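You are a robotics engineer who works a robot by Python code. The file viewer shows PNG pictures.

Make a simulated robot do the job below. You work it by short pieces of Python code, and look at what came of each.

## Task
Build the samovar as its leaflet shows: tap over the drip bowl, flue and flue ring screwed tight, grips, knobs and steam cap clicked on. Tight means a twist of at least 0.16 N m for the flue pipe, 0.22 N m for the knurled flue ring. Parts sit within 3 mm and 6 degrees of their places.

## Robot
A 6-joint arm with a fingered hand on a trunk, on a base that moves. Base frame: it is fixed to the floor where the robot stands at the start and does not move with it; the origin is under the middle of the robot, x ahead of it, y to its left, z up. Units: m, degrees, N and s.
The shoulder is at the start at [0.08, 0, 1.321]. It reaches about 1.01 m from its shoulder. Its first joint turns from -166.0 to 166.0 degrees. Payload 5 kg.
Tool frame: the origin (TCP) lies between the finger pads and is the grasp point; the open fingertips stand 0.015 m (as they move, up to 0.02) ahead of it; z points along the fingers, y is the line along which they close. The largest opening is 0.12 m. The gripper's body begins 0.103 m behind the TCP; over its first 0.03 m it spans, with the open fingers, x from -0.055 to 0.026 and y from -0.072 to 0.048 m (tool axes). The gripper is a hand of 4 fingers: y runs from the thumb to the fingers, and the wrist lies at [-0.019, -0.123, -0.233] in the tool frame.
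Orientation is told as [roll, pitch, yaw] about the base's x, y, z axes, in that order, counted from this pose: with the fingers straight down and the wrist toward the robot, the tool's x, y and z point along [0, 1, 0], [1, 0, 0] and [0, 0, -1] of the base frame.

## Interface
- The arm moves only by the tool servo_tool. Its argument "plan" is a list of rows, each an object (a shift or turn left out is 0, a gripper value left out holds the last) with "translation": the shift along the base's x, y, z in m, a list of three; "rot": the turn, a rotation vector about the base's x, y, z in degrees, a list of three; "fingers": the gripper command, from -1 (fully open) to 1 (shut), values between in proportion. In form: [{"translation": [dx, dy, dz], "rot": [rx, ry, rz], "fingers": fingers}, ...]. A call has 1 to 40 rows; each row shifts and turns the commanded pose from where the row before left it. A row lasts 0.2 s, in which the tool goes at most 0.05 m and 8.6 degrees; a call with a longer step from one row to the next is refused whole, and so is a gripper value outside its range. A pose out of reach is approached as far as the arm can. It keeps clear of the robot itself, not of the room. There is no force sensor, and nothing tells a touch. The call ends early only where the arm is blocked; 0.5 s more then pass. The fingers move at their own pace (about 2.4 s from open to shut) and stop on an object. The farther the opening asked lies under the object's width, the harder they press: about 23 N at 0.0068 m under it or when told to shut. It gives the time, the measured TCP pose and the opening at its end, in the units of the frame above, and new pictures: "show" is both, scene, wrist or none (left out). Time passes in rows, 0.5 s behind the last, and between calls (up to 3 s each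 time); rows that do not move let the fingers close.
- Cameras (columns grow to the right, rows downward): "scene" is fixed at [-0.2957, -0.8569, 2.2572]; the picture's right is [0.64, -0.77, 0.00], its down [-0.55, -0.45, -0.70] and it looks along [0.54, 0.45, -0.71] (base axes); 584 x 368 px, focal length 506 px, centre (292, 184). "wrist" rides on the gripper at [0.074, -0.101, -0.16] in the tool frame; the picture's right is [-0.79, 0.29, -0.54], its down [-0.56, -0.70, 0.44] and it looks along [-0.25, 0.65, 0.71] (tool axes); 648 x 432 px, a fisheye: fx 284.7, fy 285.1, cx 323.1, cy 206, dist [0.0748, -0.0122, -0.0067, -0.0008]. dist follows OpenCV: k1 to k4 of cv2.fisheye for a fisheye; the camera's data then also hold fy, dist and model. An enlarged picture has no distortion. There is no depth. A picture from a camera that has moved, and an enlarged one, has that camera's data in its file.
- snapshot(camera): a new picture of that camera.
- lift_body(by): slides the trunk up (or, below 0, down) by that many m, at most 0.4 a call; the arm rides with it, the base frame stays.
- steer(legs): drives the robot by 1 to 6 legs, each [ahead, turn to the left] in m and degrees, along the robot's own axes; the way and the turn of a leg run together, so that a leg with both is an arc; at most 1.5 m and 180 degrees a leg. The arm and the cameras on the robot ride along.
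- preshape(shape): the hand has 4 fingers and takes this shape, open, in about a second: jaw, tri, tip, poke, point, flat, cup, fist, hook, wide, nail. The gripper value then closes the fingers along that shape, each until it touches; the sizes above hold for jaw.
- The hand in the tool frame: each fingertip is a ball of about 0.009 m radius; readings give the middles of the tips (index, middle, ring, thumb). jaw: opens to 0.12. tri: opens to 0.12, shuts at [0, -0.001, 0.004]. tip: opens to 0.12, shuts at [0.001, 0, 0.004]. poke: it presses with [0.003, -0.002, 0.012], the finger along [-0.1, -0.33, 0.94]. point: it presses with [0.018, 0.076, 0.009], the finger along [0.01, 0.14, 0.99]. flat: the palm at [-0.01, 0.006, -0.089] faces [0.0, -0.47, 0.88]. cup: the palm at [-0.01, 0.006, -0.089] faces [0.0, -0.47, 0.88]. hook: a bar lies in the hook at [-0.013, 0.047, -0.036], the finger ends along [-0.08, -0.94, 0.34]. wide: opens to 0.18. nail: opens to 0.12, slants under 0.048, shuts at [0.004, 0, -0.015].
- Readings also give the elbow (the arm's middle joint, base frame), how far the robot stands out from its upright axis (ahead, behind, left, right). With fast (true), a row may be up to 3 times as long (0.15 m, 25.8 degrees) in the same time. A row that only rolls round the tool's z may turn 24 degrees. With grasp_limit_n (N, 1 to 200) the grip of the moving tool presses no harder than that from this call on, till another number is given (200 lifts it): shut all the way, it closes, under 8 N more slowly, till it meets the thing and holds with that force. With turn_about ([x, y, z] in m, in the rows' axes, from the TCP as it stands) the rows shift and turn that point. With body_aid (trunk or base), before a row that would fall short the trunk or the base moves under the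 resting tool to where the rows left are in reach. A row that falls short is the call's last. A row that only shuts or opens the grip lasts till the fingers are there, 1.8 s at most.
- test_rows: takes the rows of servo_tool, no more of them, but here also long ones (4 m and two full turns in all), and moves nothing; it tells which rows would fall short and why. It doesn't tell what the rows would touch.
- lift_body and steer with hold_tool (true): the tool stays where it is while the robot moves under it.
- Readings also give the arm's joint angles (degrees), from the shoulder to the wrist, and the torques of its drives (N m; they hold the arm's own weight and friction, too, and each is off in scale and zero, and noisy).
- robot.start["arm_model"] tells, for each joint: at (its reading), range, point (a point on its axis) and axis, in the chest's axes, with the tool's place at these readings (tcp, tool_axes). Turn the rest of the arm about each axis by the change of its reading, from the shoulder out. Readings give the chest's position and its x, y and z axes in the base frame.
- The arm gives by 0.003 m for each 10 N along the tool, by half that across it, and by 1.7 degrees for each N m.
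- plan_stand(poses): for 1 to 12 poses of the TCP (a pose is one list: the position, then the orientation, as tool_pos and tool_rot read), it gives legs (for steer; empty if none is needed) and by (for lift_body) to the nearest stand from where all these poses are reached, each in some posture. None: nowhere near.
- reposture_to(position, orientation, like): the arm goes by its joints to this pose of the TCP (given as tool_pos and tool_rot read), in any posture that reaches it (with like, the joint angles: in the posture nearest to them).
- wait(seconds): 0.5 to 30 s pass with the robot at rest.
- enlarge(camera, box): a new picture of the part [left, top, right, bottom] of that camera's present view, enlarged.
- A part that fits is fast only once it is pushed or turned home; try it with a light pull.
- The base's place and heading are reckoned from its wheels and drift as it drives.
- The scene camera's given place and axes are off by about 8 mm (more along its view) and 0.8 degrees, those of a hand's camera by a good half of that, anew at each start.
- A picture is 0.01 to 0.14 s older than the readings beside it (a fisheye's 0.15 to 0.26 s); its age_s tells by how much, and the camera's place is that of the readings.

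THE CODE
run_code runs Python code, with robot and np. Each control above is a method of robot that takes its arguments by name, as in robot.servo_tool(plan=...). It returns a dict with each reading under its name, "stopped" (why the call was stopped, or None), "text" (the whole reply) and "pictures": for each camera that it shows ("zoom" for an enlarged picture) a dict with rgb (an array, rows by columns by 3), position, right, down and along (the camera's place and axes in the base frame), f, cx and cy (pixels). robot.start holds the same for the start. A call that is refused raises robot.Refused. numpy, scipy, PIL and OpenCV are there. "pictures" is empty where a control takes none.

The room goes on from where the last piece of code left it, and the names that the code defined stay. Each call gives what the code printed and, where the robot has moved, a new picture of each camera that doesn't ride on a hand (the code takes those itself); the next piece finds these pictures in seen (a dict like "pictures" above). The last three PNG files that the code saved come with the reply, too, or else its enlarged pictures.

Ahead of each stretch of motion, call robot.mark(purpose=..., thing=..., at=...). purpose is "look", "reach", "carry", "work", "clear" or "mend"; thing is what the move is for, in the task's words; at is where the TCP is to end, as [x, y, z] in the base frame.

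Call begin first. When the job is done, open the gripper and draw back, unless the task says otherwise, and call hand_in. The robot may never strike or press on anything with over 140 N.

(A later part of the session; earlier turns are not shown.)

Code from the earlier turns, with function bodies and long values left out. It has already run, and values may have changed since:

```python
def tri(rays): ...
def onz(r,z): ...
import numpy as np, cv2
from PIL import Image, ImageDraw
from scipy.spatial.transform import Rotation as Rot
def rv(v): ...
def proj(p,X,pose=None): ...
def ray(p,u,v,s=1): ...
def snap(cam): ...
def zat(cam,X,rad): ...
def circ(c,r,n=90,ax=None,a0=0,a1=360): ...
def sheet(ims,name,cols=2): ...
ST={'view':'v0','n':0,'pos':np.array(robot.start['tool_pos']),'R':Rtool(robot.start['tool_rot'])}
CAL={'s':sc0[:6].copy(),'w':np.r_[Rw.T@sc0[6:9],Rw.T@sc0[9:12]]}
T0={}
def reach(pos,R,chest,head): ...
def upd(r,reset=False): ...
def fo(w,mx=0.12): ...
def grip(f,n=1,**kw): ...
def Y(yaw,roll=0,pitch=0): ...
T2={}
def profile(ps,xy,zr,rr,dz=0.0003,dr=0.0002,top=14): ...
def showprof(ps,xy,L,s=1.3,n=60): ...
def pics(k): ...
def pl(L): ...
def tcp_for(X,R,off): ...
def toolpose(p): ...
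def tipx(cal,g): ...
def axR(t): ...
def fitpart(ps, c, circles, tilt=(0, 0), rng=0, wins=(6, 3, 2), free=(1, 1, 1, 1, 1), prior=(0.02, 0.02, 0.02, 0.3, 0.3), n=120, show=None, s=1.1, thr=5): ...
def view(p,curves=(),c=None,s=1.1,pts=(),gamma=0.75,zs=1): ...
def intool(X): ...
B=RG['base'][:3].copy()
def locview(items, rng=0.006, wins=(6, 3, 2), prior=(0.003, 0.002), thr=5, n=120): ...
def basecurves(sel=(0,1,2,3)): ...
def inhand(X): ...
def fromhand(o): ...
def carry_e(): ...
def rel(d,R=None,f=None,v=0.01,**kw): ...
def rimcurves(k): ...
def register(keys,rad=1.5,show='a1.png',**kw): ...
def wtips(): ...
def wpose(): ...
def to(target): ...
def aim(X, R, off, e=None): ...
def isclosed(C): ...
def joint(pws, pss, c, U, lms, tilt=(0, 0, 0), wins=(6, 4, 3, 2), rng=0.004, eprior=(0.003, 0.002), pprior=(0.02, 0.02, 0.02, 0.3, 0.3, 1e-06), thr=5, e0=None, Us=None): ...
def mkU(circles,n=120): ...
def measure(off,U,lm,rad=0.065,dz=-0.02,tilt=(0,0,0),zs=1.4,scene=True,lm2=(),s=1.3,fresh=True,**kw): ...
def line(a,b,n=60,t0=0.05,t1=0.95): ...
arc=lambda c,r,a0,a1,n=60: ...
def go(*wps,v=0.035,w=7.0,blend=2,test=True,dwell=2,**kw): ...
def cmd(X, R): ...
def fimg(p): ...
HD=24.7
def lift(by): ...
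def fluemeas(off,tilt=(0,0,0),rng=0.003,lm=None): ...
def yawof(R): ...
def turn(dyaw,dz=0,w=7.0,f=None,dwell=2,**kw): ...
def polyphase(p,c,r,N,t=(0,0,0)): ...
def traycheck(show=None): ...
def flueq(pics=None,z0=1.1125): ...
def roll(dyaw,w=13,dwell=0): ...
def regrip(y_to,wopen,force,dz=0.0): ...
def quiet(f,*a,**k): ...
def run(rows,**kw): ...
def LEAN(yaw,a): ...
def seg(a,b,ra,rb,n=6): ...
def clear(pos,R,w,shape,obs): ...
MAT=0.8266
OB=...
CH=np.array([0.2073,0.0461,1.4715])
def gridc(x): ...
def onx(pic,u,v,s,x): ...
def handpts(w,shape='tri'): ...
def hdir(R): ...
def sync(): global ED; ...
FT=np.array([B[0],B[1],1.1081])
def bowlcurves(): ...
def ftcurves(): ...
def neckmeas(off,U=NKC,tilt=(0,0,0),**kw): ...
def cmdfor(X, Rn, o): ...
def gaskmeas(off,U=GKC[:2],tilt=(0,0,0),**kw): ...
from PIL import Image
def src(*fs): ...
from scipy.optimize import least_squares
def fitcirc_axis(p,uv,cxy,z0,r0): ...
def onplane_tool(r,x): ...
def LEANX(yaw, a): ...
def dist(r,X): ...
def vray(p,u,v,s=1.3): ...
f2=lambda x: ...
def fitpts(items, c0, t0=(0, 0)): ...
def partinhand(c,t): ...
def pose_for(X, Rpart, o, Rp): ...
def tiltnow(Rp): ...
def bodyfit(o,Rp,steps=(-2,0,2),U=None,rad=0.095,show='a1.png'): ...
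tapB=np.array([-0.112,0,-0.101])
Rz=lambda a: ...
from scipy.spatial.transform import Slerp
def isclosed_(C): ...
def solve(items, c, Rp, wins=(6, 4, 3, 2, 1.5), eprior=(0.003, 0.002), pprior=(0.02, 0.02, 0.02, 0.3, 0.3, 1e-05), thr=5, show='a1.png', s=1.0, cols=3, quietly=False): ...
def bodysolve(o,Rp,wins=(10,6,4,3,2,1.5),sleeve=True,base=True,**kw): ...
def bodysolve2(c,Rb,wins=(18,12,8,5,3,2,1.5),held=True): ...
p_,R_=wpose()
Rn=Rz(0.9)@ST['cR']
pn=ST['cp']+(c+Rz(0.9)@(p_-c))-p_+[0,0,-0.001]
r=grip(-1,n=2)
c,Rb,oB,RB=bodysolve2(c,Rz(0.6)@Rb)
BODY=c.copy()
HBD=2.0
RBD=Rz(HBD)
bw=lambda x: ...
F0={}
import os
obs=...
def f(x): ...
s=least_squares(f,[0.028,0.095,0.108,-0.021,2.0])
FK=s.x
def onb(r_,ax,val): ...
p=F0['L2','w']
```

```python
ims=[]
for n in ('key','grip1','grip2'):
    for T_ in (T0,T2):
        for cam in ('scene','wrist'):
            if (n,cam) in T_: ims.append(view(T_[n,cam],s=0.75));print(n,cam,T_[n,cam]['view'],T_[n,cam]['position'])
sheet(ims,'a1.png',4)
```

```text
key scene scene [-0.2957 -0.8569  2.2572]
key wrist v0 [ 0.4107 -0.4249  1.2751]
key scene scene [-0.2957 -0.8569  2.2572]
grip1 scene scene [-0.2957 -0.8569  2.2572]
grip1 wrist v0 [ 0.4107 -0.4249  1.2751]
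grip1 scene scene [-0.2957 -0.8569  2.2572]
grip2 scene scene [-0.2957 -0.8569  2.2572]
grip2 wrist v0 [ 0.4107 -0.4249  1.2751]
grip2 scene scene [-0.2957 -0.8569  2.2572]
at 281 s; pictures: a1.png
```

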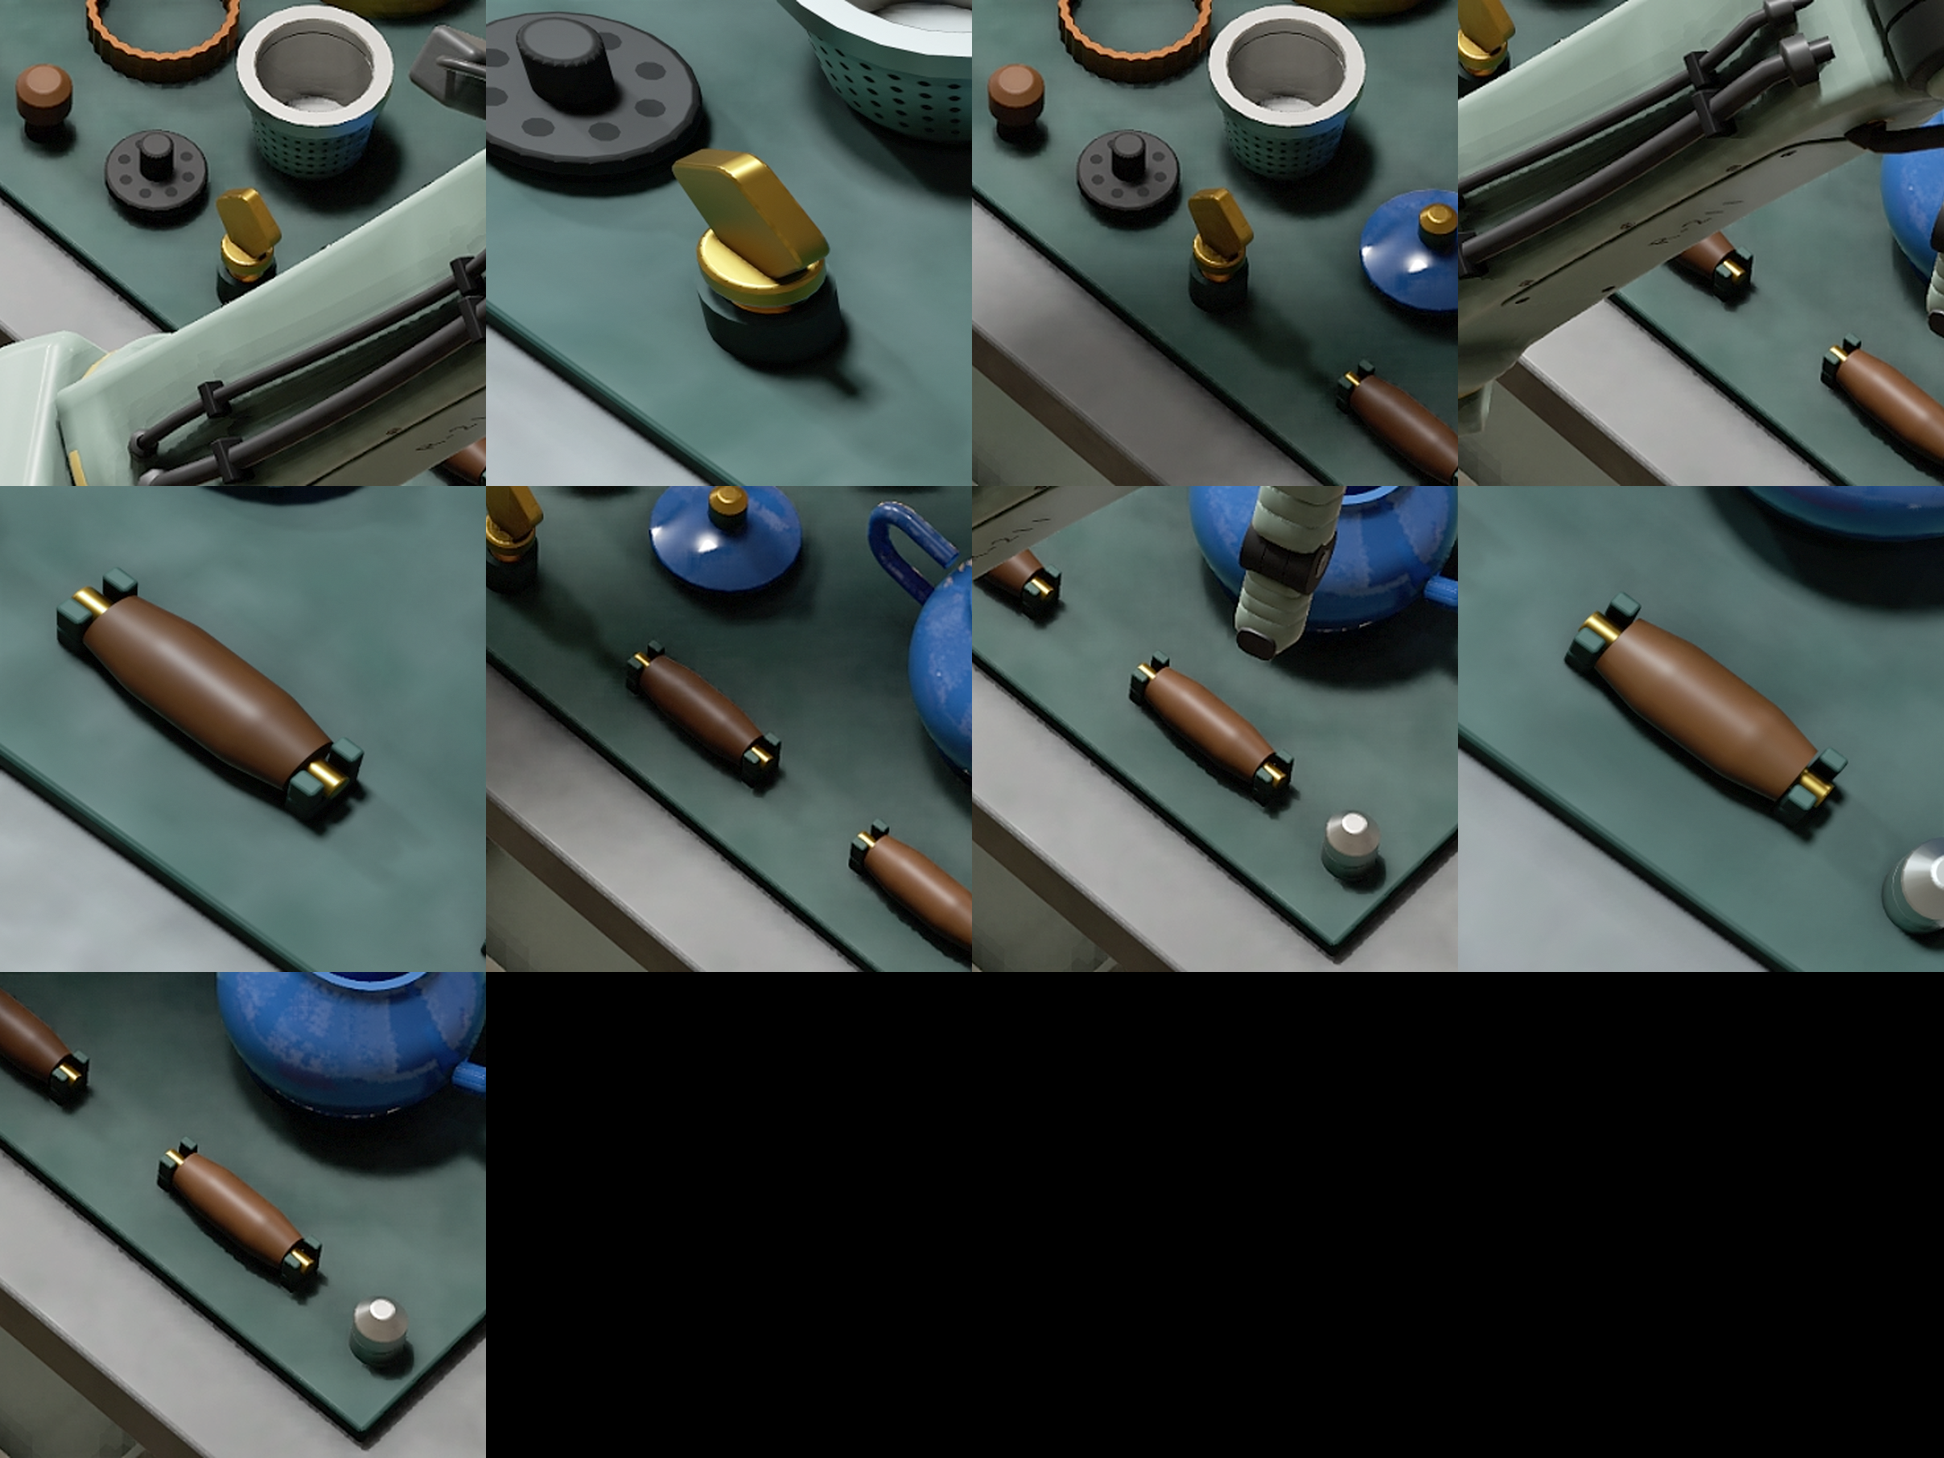

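```python
print(CAL['v0'])
def crop3(p,X,half=110,out=900,curves=(),pts=(),gamma=0.75):
    u,v=proj(p,np.array(X,float));sc=out/(2*half)
    a=(255*(p['rgb']/255.)**gamma).astype(np.uint8)
    M=np.array([[sc,0,out/2-sc*u],[0,sc,out/2-sc*v]])
    im=Image.fromarray(cv2.warpAffine(a,M,(out,out),flags=cv2.INTER_LANCZOS4));d=ImageDraw.Draw(im)
    cols=['cyan','magenta','lime','white','yellow','red']
    for i,C in enumerate(curves):
        for q in proj(p,C)@M[:,:2].T+M[:,2]: d.rectangle([q[0]-0.7,q[1]-0.7,q[0]+0.7,q[1]+0.7],fill=cols[i%6])
    for i,X_ in enumerate(pts):
        q=M[:,:2]@proj(p,np.array(X_))+M[:,2];d.line([q[0]-7,q[1],q[0]+7,q[1]],fill=cols[i%6]);d.line([q[0],q[1]-7,q[0],q[1]+7],fill=cols[i%6])
    return im,(lambda x,y:ray(p,(x-M[0,2])/sc,(y-M[1,2])/sc))
import cv2
from PIL import ImageDraw
K0=np.array([0.595,-0.214,0.865])
ks=zat('scene',K0,0.03);kw=T0['key','wrist']
i1,r1=crop3(kw,K0,200);i2,r2=crop3(ks,K0,70)
sheet([i1,i2],'a1.png',2)
```

```text
[ 0.0037  0.0019 -0.0013  0.0003  0.0005  0.0013]
at 281 s; pictures: a1.png
```

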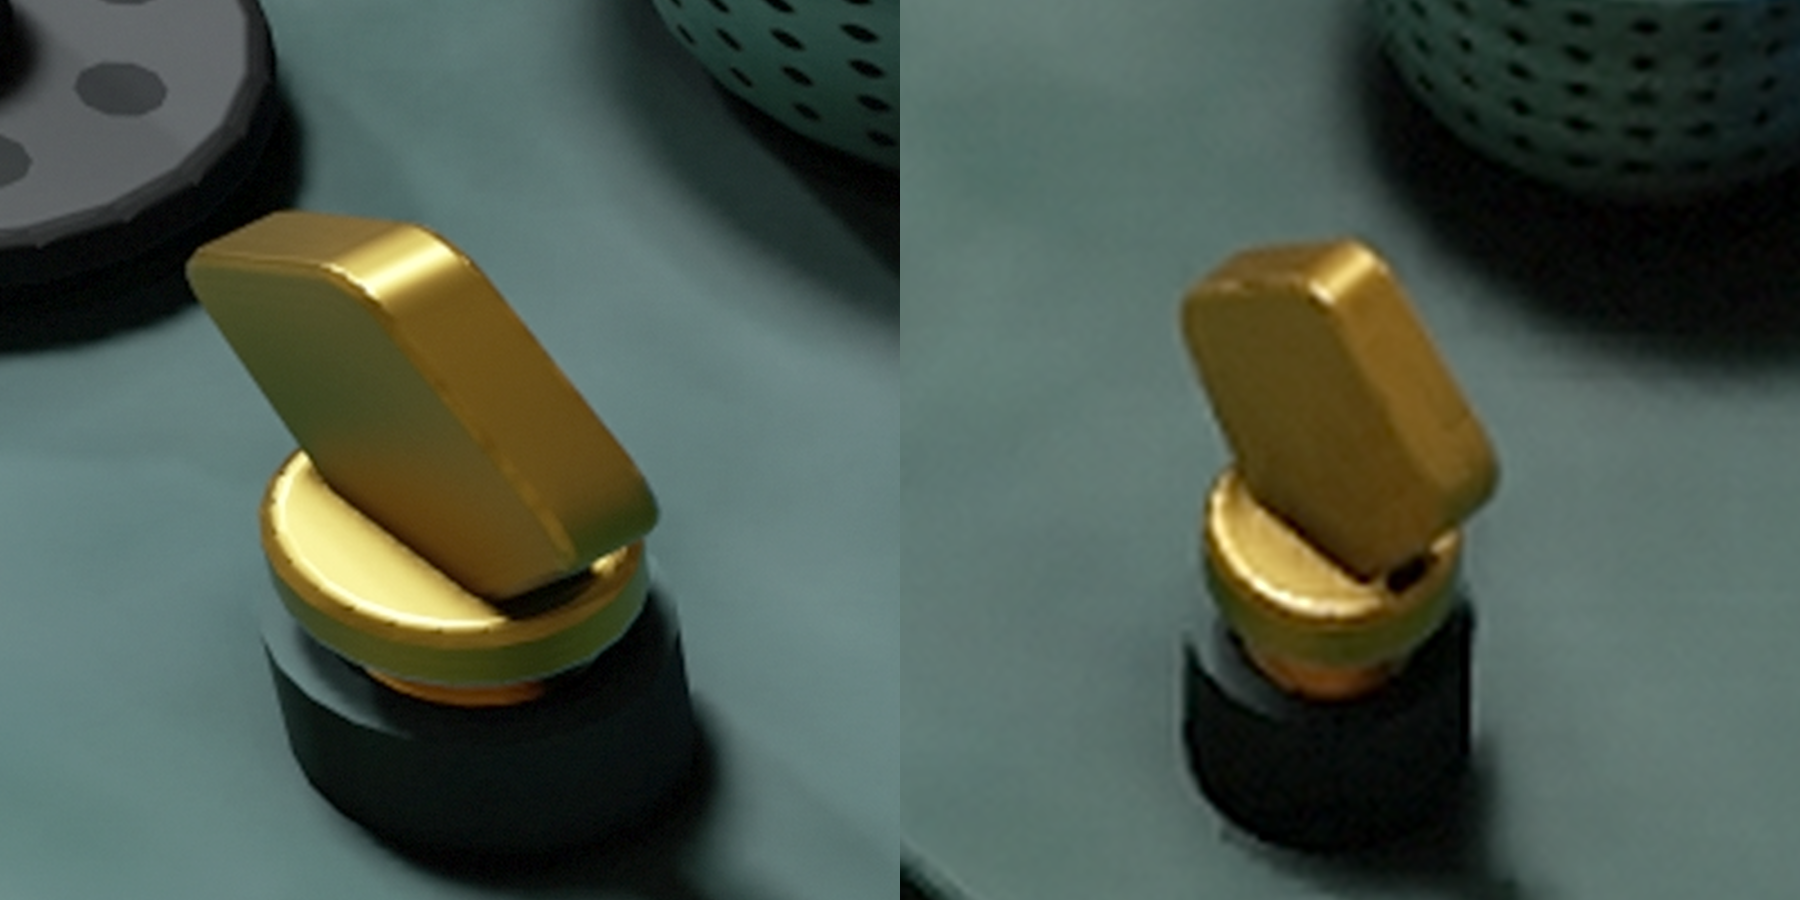

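```python
for nm,a,b in [('Lsh',(190,268),(285,305)),('apex',(352,275),(422,295)),('Rsh',(573,560),(532,520)),('baseR',(500,600),(470,580)),('baseL',(320,475),(345,490)),('apexfar',(440,235),(458,248)),('Rshfar',(658,510),(598,470))]:
    X,e=tri([r1(*a),r2(*b)]);print(nm,X,np.round(np.array(e)*1e3,1))
def fitc(items,x0):
    f=lambda x:[np.hypot(*(onz(r_,x[2])[:2]-x[:2]))-x[3] for r_ in items]
    s=least_squares(f,x0);return s.x,(s.fun*1e3).round(1)
print('collar top edge',fitc([r1(*q) for q in [(262,515),(280,468),(285,580),(360,630),(460,648),(560,632),(630,585),(645,545)]]+[r2(*q) for q in [(305,520),(325,470),(325,575),(380,612),(450,622),(520,600),(560,545)]],[0.595,-0.214,0.86,0.01]))
print('collar low edge',fitc([r1(*q) for q in [(300,625),(380,672),(470,684),(570,665),(640,612)]]+[r2(*q) for q in [(325,610),(380,655),(450,666),(520,640)]],[0.595,-0.214,0.856,0.01]))
print('holder top',fitc([r1(*q) for q in [(263,640),(310,695),(390,735),(680,630)]]+[r2(*q) for q in [(285,645),(320,690),(380,720),(573,610)]],[0.595,-0.214,0.85,0.011]))
print('holder foot',fitc([r1(*q) for q in [(300,765),(370,825),(480,850),(695,735)]]+[r2(*q) for q in [(290,760),(340,820),(420,845),(570,750)]],[0.595,-0.214,0.83,0.011]))
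```

```text
Lsh [ 0.5932 -0.1992  0.8727] [0.1 0.1]
apex [ 0.5923 -0.2126  0.8861] [0.3 0.3]
Rsh [ 0.5922 -0.2245  0.8667] [0.6 0.6]
baseR [ 0.5918 -0.2189  0.8555] [0.3 0.3]
baseL [ 0.5931 -0.2056  0.8551] [0.1 0.1]
apexfar [ 0.6005 -0.2102  0.8811] [0.2 0.2]
Rshfar [ 0.5961 -0.2275  0.8717] [0.4 0.4]
collar top edge (array([ 0.5949, -0.2132,  0.8552,  0.01  ]), array([-0.2, -0.3,  0.1,  0.3,  0.3,  0.3,  0.4,  0.2,  0.3,  0.1,  0.1, -0.3, -0.5, -0.4, -0.4]))
collar low edge (array([ 0.5943, -0.2137,  0.8515,  0.01  ]), array([-0.1,  0.1,  0. ,  0. ,  0.2, -0.1,  0.1,  0. , -0.3]))
holder top (array([ 0.5959, -0.2119,  0.8421,  0.0114]), array([-0.2, -0. ,  0.3,  0.2,  0.2, -0. , -0.3, -0.2]))
holder foot (array([ 0.5951, -0.2129,  0.8288,  0.0113]), array([-0.1,  0.1, -0. ,  0.1, -0. ,  0. , -0. , -0.1]))
at 281 s; pictures: none, as the robot has not moved
```

```python
def ORI(yaw,a=0,b=0):
    # a: about tool x, finger side up (wrist outward behind the thumb, lower); b: about tool y, index side down
    R=Y(yaw)
    R1=rv(np.radians(a)*R[:,0])@R
    if a and R1[2,1]*a<0: R1=rv(-np.radians(a)*R[:,0])@R
    R2=rv(np.radians(b)*R1[:,1])@R1
    if b and R2[2,0]*b>0: R2=rv(-np.radians(b)*R1[:,1])@R1
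    return R2
TAPW=bw(tapB);KEY=np.array([0.595,-0.213,0.8555])
GL=bw([0,0.1043,-0.0283]);GR=bw([0,-0.1043,-0.0283])
def bodyobs():
    o={'flue':(FT[0],FT[1],0.026,0.9,FT[2])}
    for i,(dz,rr) in enumerate([(0,0.072),(-0.01,0.0735),(-0.02,0.075),(-0.03,0.0765),(-0.045,0.078),(-0.06,0.08),(-0.08,0.081)]): o['b%d'%i]=(BODY[0],BODY[1],rr,BODY[2]-0.12,BODY[2]+dz)
    return o
def rep(nm,X,R,w,shape,obs,off=(0.001,0,0.004)):
    pos=tcp_for(X,R,off);q,e=reach(pos,R,CH,HD);print(nm,pos.round(3),q.round(0),round(e,4),clear(pos,R,w,shape,obs)[:3])
print(OB)
MO={k:v for k,v in OB.items() if k in('strainer','crown','teapot','knob1','knob2','ring','tlid','lid')};MO['mat']=(0.7,-0.2,1,0.7,MAT)
for b in (25,35,45):
    rep('key pick %d'%b,KEY+[0,0,0.006],ORI(82.8,0,b),0.045,'tip',MO)
    rep('key put %d'%b,TAPW+[0,0,0.0105],ORI(92,0,b),0.03,'tip',bodyobs())
for a,b in ((45,0),(35,0),(45,25)): rep('GR %d %d'%(a,b),GR,ORI(92,a,b),0.018,'tri',bodyobs())
for a,b in ((-15,0),(-25,0),(-15,15),(-20,20),(-25,25),(-25,35)): rep('GL %d %d'%(a,b),GL,ORI(92,a,b),0.018,'tip',bodyobs())
```

```text
{'mat': (0.75, -0.25, 1, 0, 0.8266), 'crown': (0.7564, -0.2677, 0.046, 0.8266, 0.8671), 'strainer': (0.669, -0.1883, 0.03, 0.8266, 0.873), 'ring': (0.681, -0.108, 0.031, 0.8266, 0.842), 'lid': (0.905, -0.2, 0.072, 0.8266, 0.845), 'lidc': (0.905, -0.2, 0.03, 0.8266, 0.86), 'knob1': (0.6146, -0.0508, 0.011, 0.8266, 0.857), 'knob2': (0.6081, -0.1037, 0.011, 0.8266, 0.857), 'peg': (0.9556, -0.0589, 0.022, 0.8266, 0.845), 'body': (0.8716, -0.4131, 0.082, 0.8266, 0.978), 'teapot': (0.6605, -0.4077, 0.05, 0.8266, 0.902), 'key': (0.595, -0.214, 0.013, 0.8266, 0.885), 'tlid': (0.655, -0.275, 0.03, 0.8266, 0.855)}
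key pick 25 [ 0.594 -0.213  0.866] [  86.   11.    0.   86.   43. -113. -141.] 0.0 [(('index', 'mat'), 24), (('thumb', 'mat'), 27), (('thumb', 'tlid'), 32)]
key put 25 [0.837 0.289 0.977] [ 15.  18.   0.  96.  34. -85. -85.] 0.0 [(('ring', 'b3'), 15), (('ring', 'b4'), 16), (('ring', 'b2'), 16)]
key pick 35 [ 0.594 -0.213  0.865] [  90.    8.    0.   87.   48. -109. -149.] 0.0 [(('index', 'mat'), 24), (('thumb', 'mat'), 27), (('index', 'strainer'), 32)]
key put 35 [0.836 0.289 0.977] [ 14.  12.   0. 101.  33. -76. -91.] 0.0 [(('thumb', 'b6'), 24), (('ring', 'b3'), 25), (('ring', 'b4'), 25)]
key pick 45 [ 0.593 -0.213  0.865] [  94.    6.    0.   86.   55. -107. -158.] 0.0 [(('index', 'mat'), 24), (('thumb', 'mat'), 27), (('index', 'strainer'), 32)]
key put 45 [0.835 0.289 0.977] [ 13.   7.   0. 104.  34. -66. -98.] 0.0 [(('thumb', 'b6'), 25), (('index', 'b6'), 25), (('thumb', 'b5'), 26)]
GR 45 0 [0.954 0.186 1.038] [  36.   58.    0.   12.   77.  -93. -113.] 0.0299 [(('index', 'b2'), 8), (('middle', 'b2'), 8), (('index', 'b1'), 9)]
GR 35 0 [0.954 0.187 1.038] [  35.   61.    0.   12.   69.  -92. -111.] 0.0167 [(('index', 'b0'), 5), (('middle', 'b0'), 5), (('index', 'b1'), 5)]
GR 45 25 [0.952 0.186 1.038] [  38.   38.    0.   47.   85.  -85. -112.] 0.0 [(('index', 'b2'), 4), (('index', 'b1'), 5), (('index', 'b0'), 6)]
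GL -15 0 [0.947 0.399 1.039] [  4.  71.   0.  12.  21. -76. -75.] 0.0035 [(('thumb', 'b0'), 3), (('thumb', 'b1'), 3), (('thumb', 'b2'), 3)]
GL -25 0 [0.947 0.399 1.039] [  1.  72.   0.  12.  11. -76. -70.] 0.0123 [(('thumb', 'b2'), 4), (('thumb', 'b1'), 6), (('thumb', 'b3'), 7)]
GL -15 15 [0.946 0.399 1.039] [  2.  51.   0.  54.  17. -85. -75.] 0.0 [(('thumb', 'b0'), 3), (('thumb', 'b1'), 3), (('thumb', 'b2'), 3)]
GL -20 20 [0.945 0.399 1.039] [ -0.  48.   0.  59.  10. -85. -76.] 0.0 [(('thumb', 'b2'), 4), (('thumb', 'b1'), 4), (('thumb', 'b0'), 5)]
GL -25 25 [0.945 0.399 1.039] [ -2.  46.   0.  62.   4. -84. -78.] 0.0 [(('thumb', 'b2'), 5), (('thumb', 'b1'), 6), (('thumb', 'b3'), 7)]
GL -25 35 [0.944 0.399 1.039] [ -3.  40.   0.  72.   2. -80. -82.] 0.0 [(('thumb', 'b2'), 5), (('thumb', 'b1'), 6), (('thumb', 'b3'), 7)]
at 281 s; pictures: none, as the robot has not moved
```

```python
ED=np.array([0.003,0.002,-0.001])
Rk=ORI(82.8,0,35)
pk=tcp_for(KEY+[0,0,0.006],Rk,[0.001,0,0.004])
hk=cmd(pk-0.06*Rk[:,2]+[0,0,0.005],Rk)
sl=Slerp([0,1],Rot.from_matrix([ST['cR'],Rk]));S=lambda s:sl(s).as_matrix()
p1=ST['cp']+[-0.003,0,0.075];p2=np.array([0.86,0.14,1.14]);p3=np.array([0.66,-0.14,1.0])
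for p_,s_ in ((p1,0.02),(p2,0.3),(p3,0.85),(hk,1)): print(reach(p_,S(s_),CH,HD))
robot.mark(purpose='reach',thing='tap key',at=[float(x) for x in pk])
r=go((p1,S(0.02),None,0.025),(p2,S(0.3),None),(p3,S(0.85),None),(hk,Rk,None),v=0.04,w=8,dwell=0)
upd(robot.preshape(shape='tip'))
r=grip(fo(0.046),n=1,grasp_limit_n=8);print(r['fingertips'])
CAL[ST['view']]=np.r_[0.002,0.003,-0.003,0,0,0]
Image.fromarray(snap('wrist')['rgb']).resize((1296,864)).save('a2.png')
```

```text
(array([ -0.9908,  43.5625,   0.    ,  80.142 , -28.586 , -98.9836,  30.4728]), np.float64(1.3430014031775064e-09))
(array([ 15.3077,  24.3062,   0.    , 117.825 , -10.6382, -99.7794, -11.1767]), np.float64(2.6698712429817317e-10))
(array([  77.261 ,    4.1111,    0.    ,  115.4305,   52.4664, -106.6512, -107.9914]), np.float64(6.295738189422322e-09))
(array([  94.5295,    4.3282,    0.    ,  100.3191,   50.976 , -115.    , -144.4448]), np.float64(0.015007063708502914))
would fall short: row 21, 22, 23 (row 21: joint 5 at its end (1 is at the shoulder); short by 0.009 m and 1.0 degrees; the last pose is in reach with the trunk moved by 0.05 m; with body_aid the robot looks for a place from which the rows are in reach)
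fingertips at the last pose, as now bent (base frame): [[0.552, -0.111, 0.934], [0.57, -0.112, 0.947], [0.586, -0.113, 0.963], [0.534, -0.308, 0.938]]
Traceback (most recent call last):
  File "code131", line 9, in <module>
    r=go((p1,S(0.02),None,0.025),(p2,S(0.3),None),(p3,S(0.85),None),(hk,Rk,None),v=0.04,w=8,dwell=0)
  File "code40", line 6, in go
    if not TESTOK(t): print(t['text']);raise RuntimeError('test failed')
                                       ^^^^^^^^^^^^^^^^^^^^^^^^^^^^^^^^^
RuntimeError: test failed
at 281 s; pictures: scene
```

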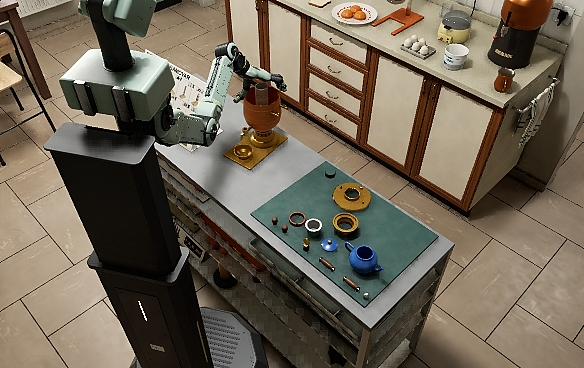

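```python
for dz in (0,0.04,0.07):
    C_=CH+[0,0,dz];print('trunk',dz)
    for b in (35,45,55):
        R_=ORI(82.8,0,b);p_=tcp_for(KEY+[0,0,0.006],R_,[0.001,0,0.004])
        print(' key',b,[reach(p_+[0,0,h],R_,C_,HD)[0].round(0)[[0,1,3,5,6]].tolist() for h in (0,0.045)])
    for nm,X,R_ in (('GL',GL,ORI(92,-25,25)),('GR',GR,ORI(92,45,25)),('GRm',GR,ORI(-88,-25,-25)),('g1',[0.585,-0.32,0.89],ORI(-7,0,25)),('g2',[0.57,-0.42,0.89],ORI(-7,0,25)),('top',[B[0],B[1],1.28],Y(0)),('lid',[0.905,-0.2,0.85],Y(-7)),('cap',[0.56,-0.485,0.9],Y(-30))):
        q,e=reach(np.array(X),R_,C_,HD);print('  ',nm,q.round(0),round(e,4))
```

```text
trunk 0
 key 35 [[90.0, 8.0, 87.0, -109.0, -149.0], [90.0, 9.0, 94.0, -114.0, -143.0]]
 key 45 [[94.0, 6.0, 86.0, -107.0, -158.0], [94.0, 6.0, 94.0, -111.0, -152.0]]
 key 55 [[98.0, 5.0, 83.0, -105.0, -168.0], [98.0, 4.0, 91.0, -109.0, -161.0]]
   GL [ -2.  46.   0.  62.   4. -84. -78.] 0.0
   GR [  37.   38.    0.   46.   86.  -84. -113.] 0.0
   GRm [  11.   33.    0.   85.  -18. -100.  109.] 0.0
   g1 [ 82.  -2.   0. 107.  16. -64. -61.] 0.0
   g2 [ 91.   9.   0.  93.  22. -64. -71.] 0.0
   top [   5.   53.    0.   91.  -12. -108.   12.] 0.0
   lid [ 54.  30.   0.  57.  17. -53. -29.] 0.0
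   cap [ 97.  24.   0.  75.  25. -72. -45.] 0.0
trunk 0.04
 key 35 [[90.0, 9.0, 80.0, -105.0, -155.0], [90.0, 8.0, 88.0, -110.0, -149.0]]
 key 45 [[94.0, 7.0, 78.0, -103.0, -164.0], [94.0, 6.0, 87.0, -107.0, -158.0]]
 key 55 [[97.0, 6.0, 76.0, -101.0, -172.0], [98.0, 5.0, 84.0, -106.0, -168.0]]
   GL [ -2.  45.   0.  57.   4. -78. -78.] 0.0
   GR [  37.   42.    0.   33.   87.  -84. -123.] 0.0
   GRm [ 11.  31.   0.  81. -18. -94. 110.] 0.0
   g1 [ 82.  -3.   0. 100.  17. -57. -63.] 0.0
   g2 [ 91.   9.   0.  87.  24. -58. -73.] 0.0
   top [   5.   49.    0.   91.  -12. -105.   13.] 0.0
   lid [ 54.  32.   0.  46.  19. -45. -32.] 0.0
   cap [ 97.  25.   0.  68.  26. -66. -48.] 0.0
trunk 0.07
 key 35 [[90.0, 10.0, 73.0, -101.0, -159.0], [90.0, 8.0, 83.0, -107.0, -153.0]]
 key 45 [[94.0, 8.0, 71.0, -99.0, -169.0], [94.0, 6.0, 81.0, -104.0, -162.0]]
 key 55 [[96.0, 6.0, 72.0, -98.0, -172.0], [98.0, 5.0, 78.0, -103.0, -172.0]]
   GL [ -2.  45.   0.  53.   5. -73. -79.] 0.0
   GR [  37.   49.    0.   12.   88.  -82. -136.] 0.0029
   GRm [ 11.  30.   0.  78. -17. -90. 112.] 0.0
   g1 [ 82.  -3.   0.  95.  18. -52. -65.] 0.0
   g2 [ 91.   9.   0.  81.  25. -54. -76.] 0.0
   top [   5.   46.    0.   91.  -12. -102.   13.] 0.0
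   lid [ 54.  36.   0.  35.  22. -38. -36.] 0.0
   cap [ 97.  25.   0.  62.  28. -61. -50.] 0.0
at 281 s; pictures: none, as the robot has not moved
```

```python
Rk=ORI(82.8,0,45)
pk=tcp_for(KEY+[0,0,0.006],Rk,[0.001,0,0.004])
hk=cmd(pk+[0,0,0.04],Rk)
p1=ST['cp']+[-0.012,-0.012,0.10]
robot.mark(purpose='clear',thing='body',at=[float(x) for x in p1])
r=go((ST['cp']+[-0.002,0,0.04],ST['cR'],None,0.025),(p1,ST['cR'],None),v=0.035,dwell=0)
robot.mark(purpose='reach',thing='tap key',at=[float(x) for x in pk])
upd(robot.preshape(shape='tip'))
sl=Slerp([0,1],Rot.from_matrix([ST['cR'],Rk]));S=lambda s:sl(s).as_matrix()
p2=np.array([0.86,0.14,1.13]);p3=np.array([0.68,-0.14,0.97])
for p_,s_ in ((p2,0.3),(p3,0.9),(hk,1)): print(reach(p_,S(s_),CH,HD))
r=go((p2,S(0.3),fo(0.09)),(p3,S(0.9),fo(0.05)),(hk,Rk,fo(0.05),0.025),v=0.04,w=8,dwell=3,grasp_limit_n=8)
print(r['fingertips'])
CAL[ST['view']]=np.r_[0.002,0.003,-0.003,0,0,0]
Image.fromarray(snap('wrist')['rgb']).resize((1296,864)).save('a2.png')
```

```text
[v1007] t=282.4 pos [0.9336, 0.2877, 1.1493] rot [-6.8, 1.8, -20.5] open 0.1796 | dev mm [ 2.4 -0.6  1.4] deg [-0.2 -0.2 -0.4] | q [-0.5, 44.5, 0.0, 83.5, -29.3, -103.5, 29.9] tq [-1.55, 25.55, -0.9, 10.92, -0.91, 1.12, 0.13]  
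[v1008] t=283.3 pos [0.9333, 0.288, 1.1492] rot [-6.8, 1.8, -20.5] open 0.1149 | dev mm [ 2.1 -0.3  1.3] deg [-0.2 -0.2 -0.4] | q [-0.5, 44.5, 0.0, 83.4, -29.4, -103.5, 30.0] tq [-0.19, 24.01, -1.56, 10.39, -0.69, 1.21, 0.0]  
(array([ 13.8026,  21.7926,   0.    , 118.3291, -13.8915, -95.6526, -11.1496]), np.float64(5.463702922802407e-09))
(array([  78.0813,    1.314 ,    0.    ,  109.4578,   56.4786,  -98.4333, -124.1993]), np.float64(1.4528127399496545e-08))
(array([  94.6739,    6.0187,    0.    ,   92.7771,   56.4314, -111.0969, -152.6975]), np.float64(2.8368072089758603e-12))
[v1009] t=288.2 pos [0.592, -0.2167, 0.909] rot [-45.1, -0.2, 82.7] open 0.0501 | dev mm [ 2.1 -2.   3. ] deg [ 0.2 -0.1 -0.1] | q [94.5, 6.1, 0.0, 93.0, 56.7, -111.1, -152.2] tq [-0.98, 10.79, -1.14, 9.1, 1.58, 0.12, 0.11]  
[[-0.0006, 0.0338, 0.005], [-0.0112, -0.004, -0.0566], [-0.0334, -0.0082, -0.066], [0.0005, -0.0349, 0.0049]]
at 288 s; pictures: scene, a2.png
```

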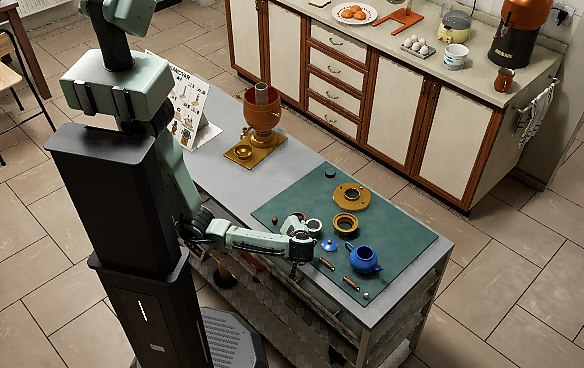

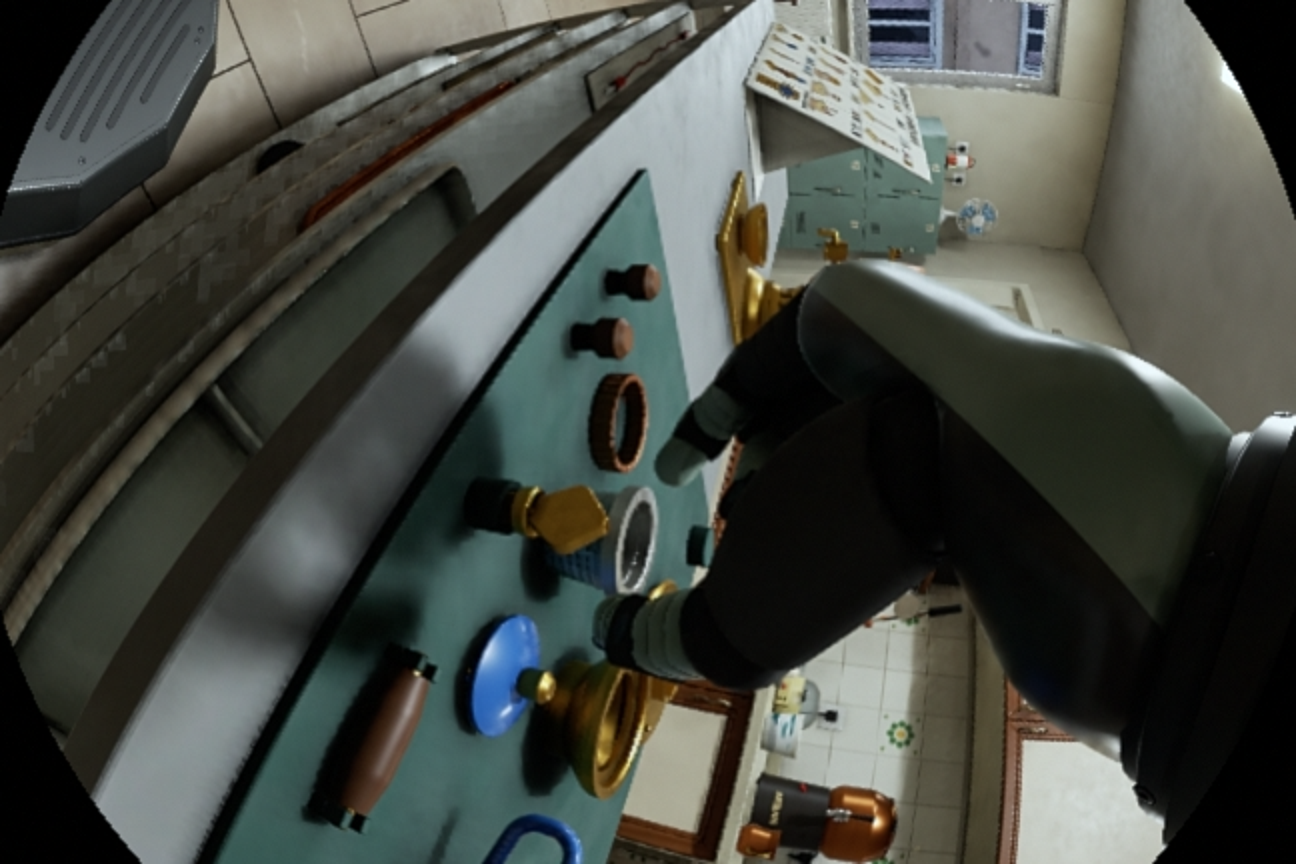

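```python
it=register(['strainer','knob1','knob2','crown'],rad=1.4,rng=0.005)
V9={}
for nm,X,rad in (('key',[0.595,-0.213,0.86],0.035),('knob1',[0.6146,-0.0508,0.842],0.022),('knob2',[0.6081,-0.1037,0.842],0.022),('ring',[0.681,-0.108,0.835],0.04),('strainer',[0.669,-0.1883,0.85],0.04),('tlid',[0.655,-0.275,0.84],0.04),('crown',[0.7564,-0.2677,0.85],0.055),('grip1',[0.585,-0.32,0.838],0.042)):
    V9[nm]=zat('wrist',X,rad)
V9['tap']=zat('wrist',TAPW,0.04)
rot90=lambda im:im.rotate(90)
sheet([rot90(view(p,s=1.0)) for p in V9.values()],'a2.png',3)
pl_=robot.enlarge(camera='scene',box=[165,100,225,150])['pictures']['zoom']
Image.fromarray(pl_['rgb']).resize((pl_['rgb'].shape[1]*3,pl_['rgb'].shape[0]*3),Image.LANCZOS).save('a3.png')
```

```text
view v1009 mm [ 2.   1.4 -2.9] deg [-0.09 -0.05  0.  ] +- [0.1 0.2 0.1] [95, 104, 66, 55, 87, 93]
hand at [ 0.5926 -0.2138  0.905 ]
at 288 s; pictures: a1.png, a2.png, a3.png
```

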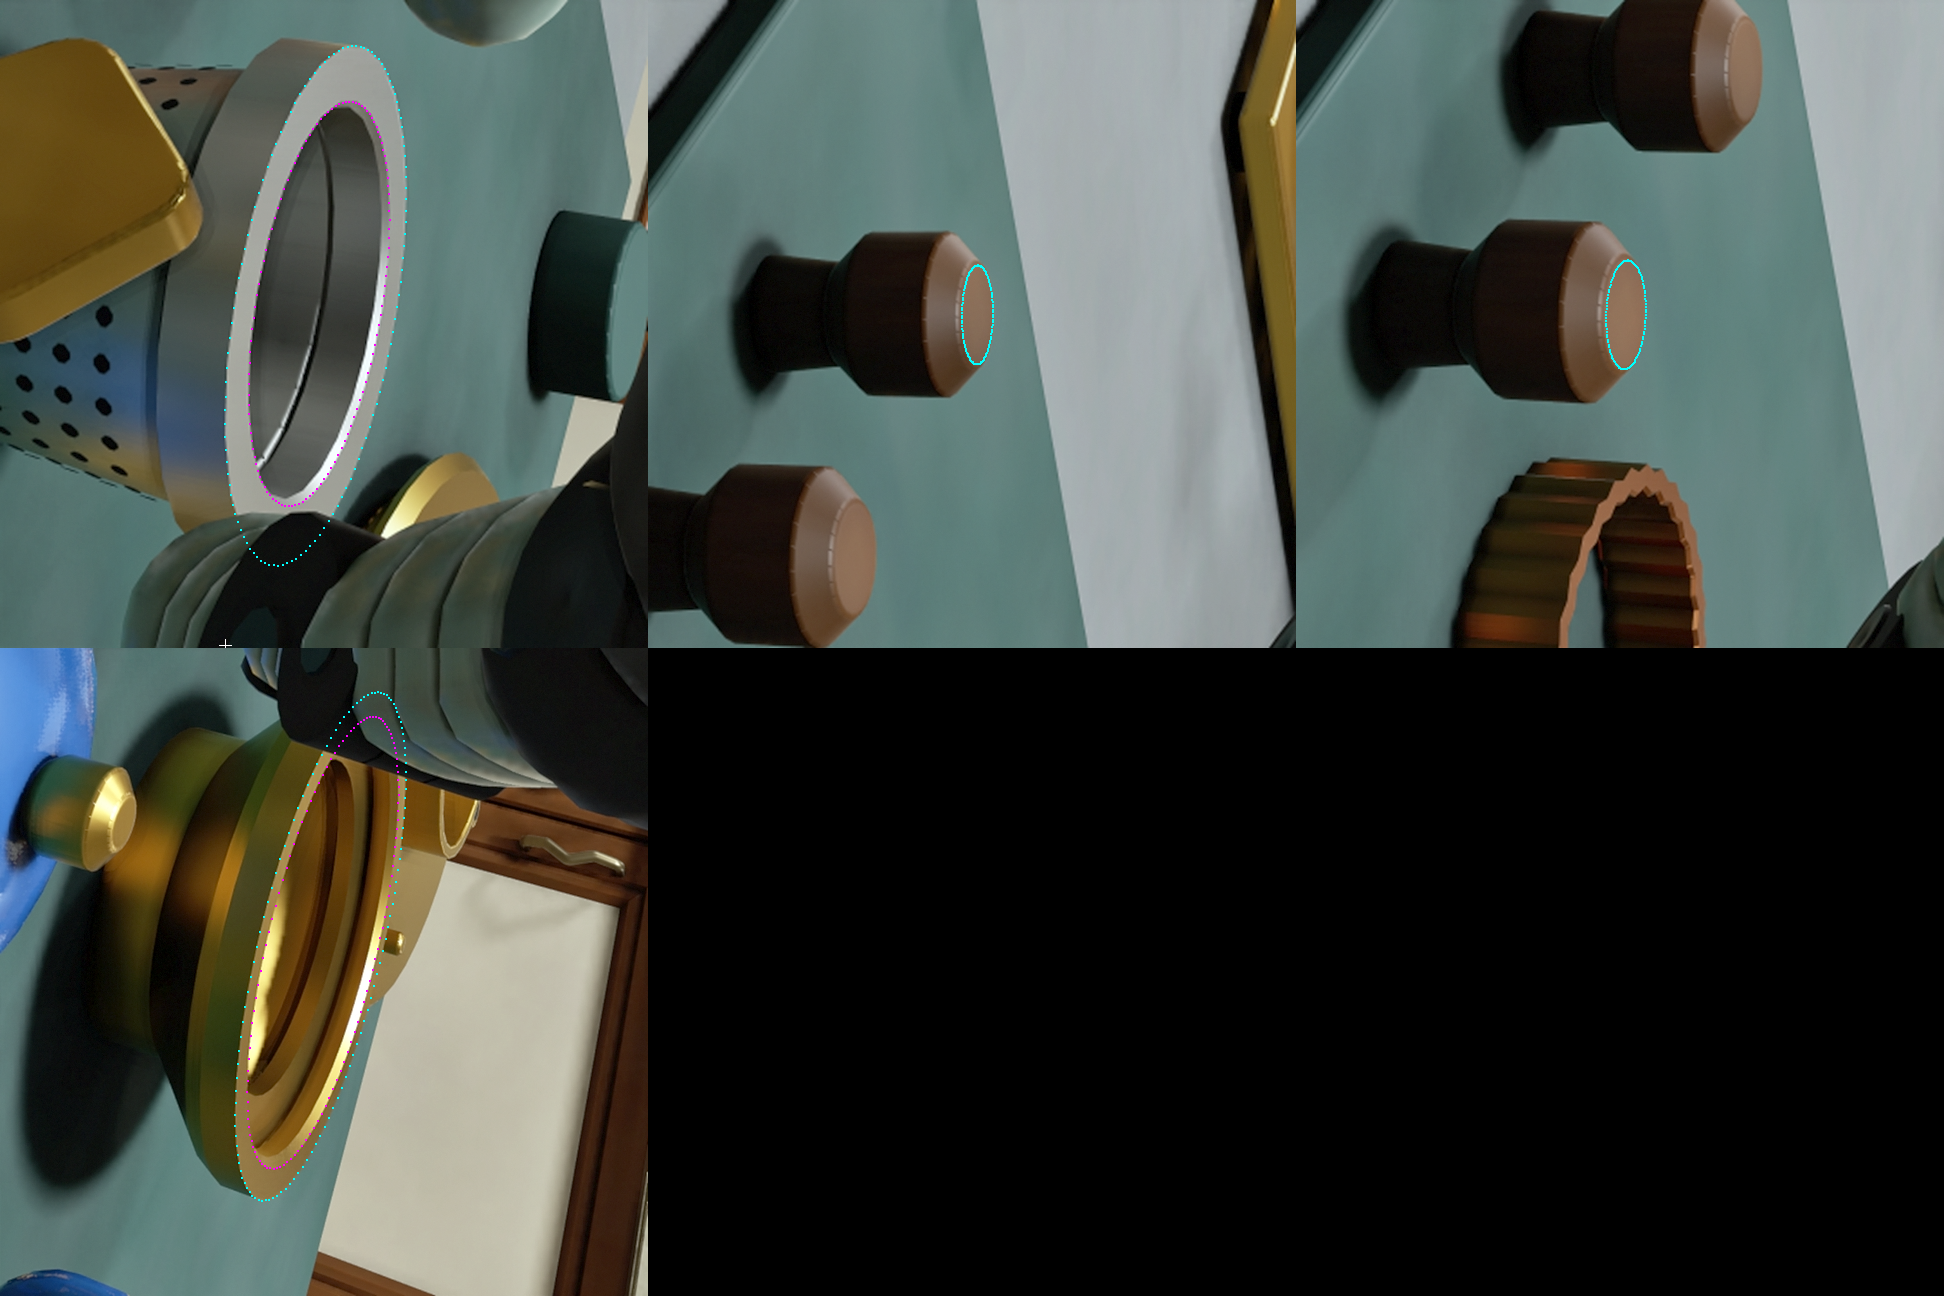

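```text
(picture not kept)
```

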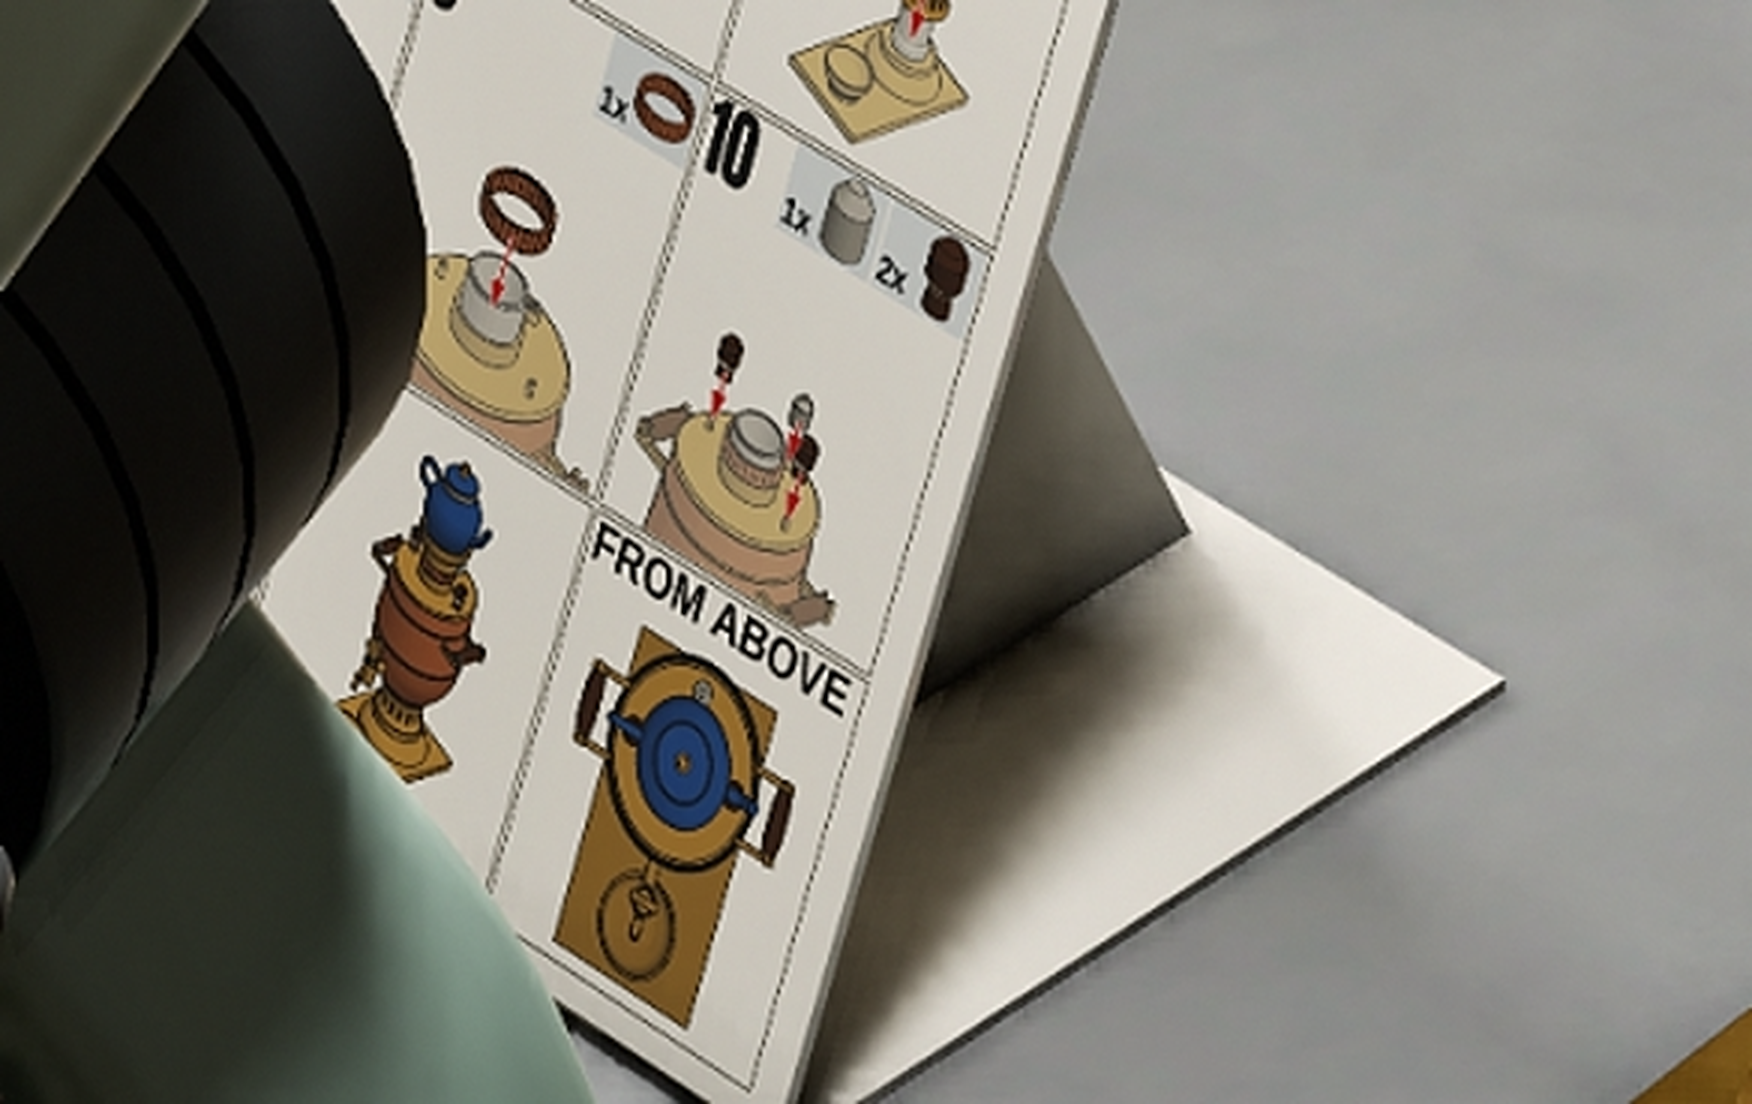

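```python
def crop3(p,X,half=110,out=900,curves=(),pts=(),gamma=0.75,up=True,mm=None):
    X=np.array(X,float);uv=proj(p,X);dz=proj(p,X+[0,0,0.001])-uv
    if mm:
        o,d=ray(p,*uv);a=np.cross(d,[0.3,0.2,1]);a/=np.linalg.norm(a);half=np.linalg.norm(proj(p,X+0.001*a)-uv)*mm
    sc=out/(2*half);th=(-np.pi/2-np.arctan2(dz[1],dz[0])) if up else 0
    A=sc*np.array([[np.cos(th),-np.sin(th)],[np.sin(th),np.cos(th)]]);M=np.c_[A,out/2-A@uv]
    a=(255*(p['rgb']/255.)**gamma).astype(np.uint8)
    im=Image.fromarray(cv2.warpAffine(a,M,(out,out),flags=cv2.INTER_LANCZOS4));d=ImageDraw.Draw(im)
    cols=['cyan','magenta','lime','white','yellow','red']
    for i,C in enumerate(curves):
        for q in proj(p,C)@A.T+M[:,2]: d.rectangle([q[0]-0.7,q[1]-0.7,q[0]+0.7,q[1]+0.7],fill=cols[i%6])
    for i,X_ in enumerate(pts):
        q=A@proj(p,np.array(X_))+M[:,2];d.line([q[0]-7,q[1],q[0]+7,q[1]],fill=cols[i%6]);d.line([q[0],q[1]-7,q[0],q[1]+7],fill=cols[i%6])
    Ai=np.linalg.inv(A)
    return im,(lambda x,y:ray(p,*(Ai@(np.array([x,y])-M[:,2]))))
def keymodel(q,far=True):
    t,wb,ws,zs,za,rc,zc0,zc1=q;L=[]
    P=lambda x,y,z:np.array([x,y,z])
    L.append(line(P(-t,wb,0),P(-t,ws,zs),24,0.15,0.8));L.append(line(P(-t,ws,zs),P(-t,0,za),24,0.2,0.8))
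    L.append(line(P(t,-wb,0),P(t,-ws,zs),24,0.3,0.8));L.append(line(P(t,-ws,zs),P(t,0,za),24,0.2,0.8))
    L.append(line(P(-t,-wb,0),P(-t,-ws,zs),24,0.15,0.8));L.append(line(P(-t,-ws,zs),P(-t,0,za),24,0.2,0.8))
    L.append(circ([0,0,zc1],rc,40,a0=140,a1=290));L.append(circ([0,0,zc0],rc,40,a0=130,a1=300))
    return L
qk=np.array([0.003,0.007,0.015,0.016,0.032,0.010,-0.001,-0.005])
RK=Rz(-7.2);Ck=[u@RK.T+KEY for u in keymodel(qk)]
i1,r1=crop3(V9['key'],KEY+[0,0,0.005],mm=32,curves=Ck);i2,r2=crop3(T0['key','wrist'],KEY+[0,0,0.005],mm=32,curves=Ck)
sheet([i1,i2],'a1.png',2)
```

```text
at 288 s; pictures: a1.png
```

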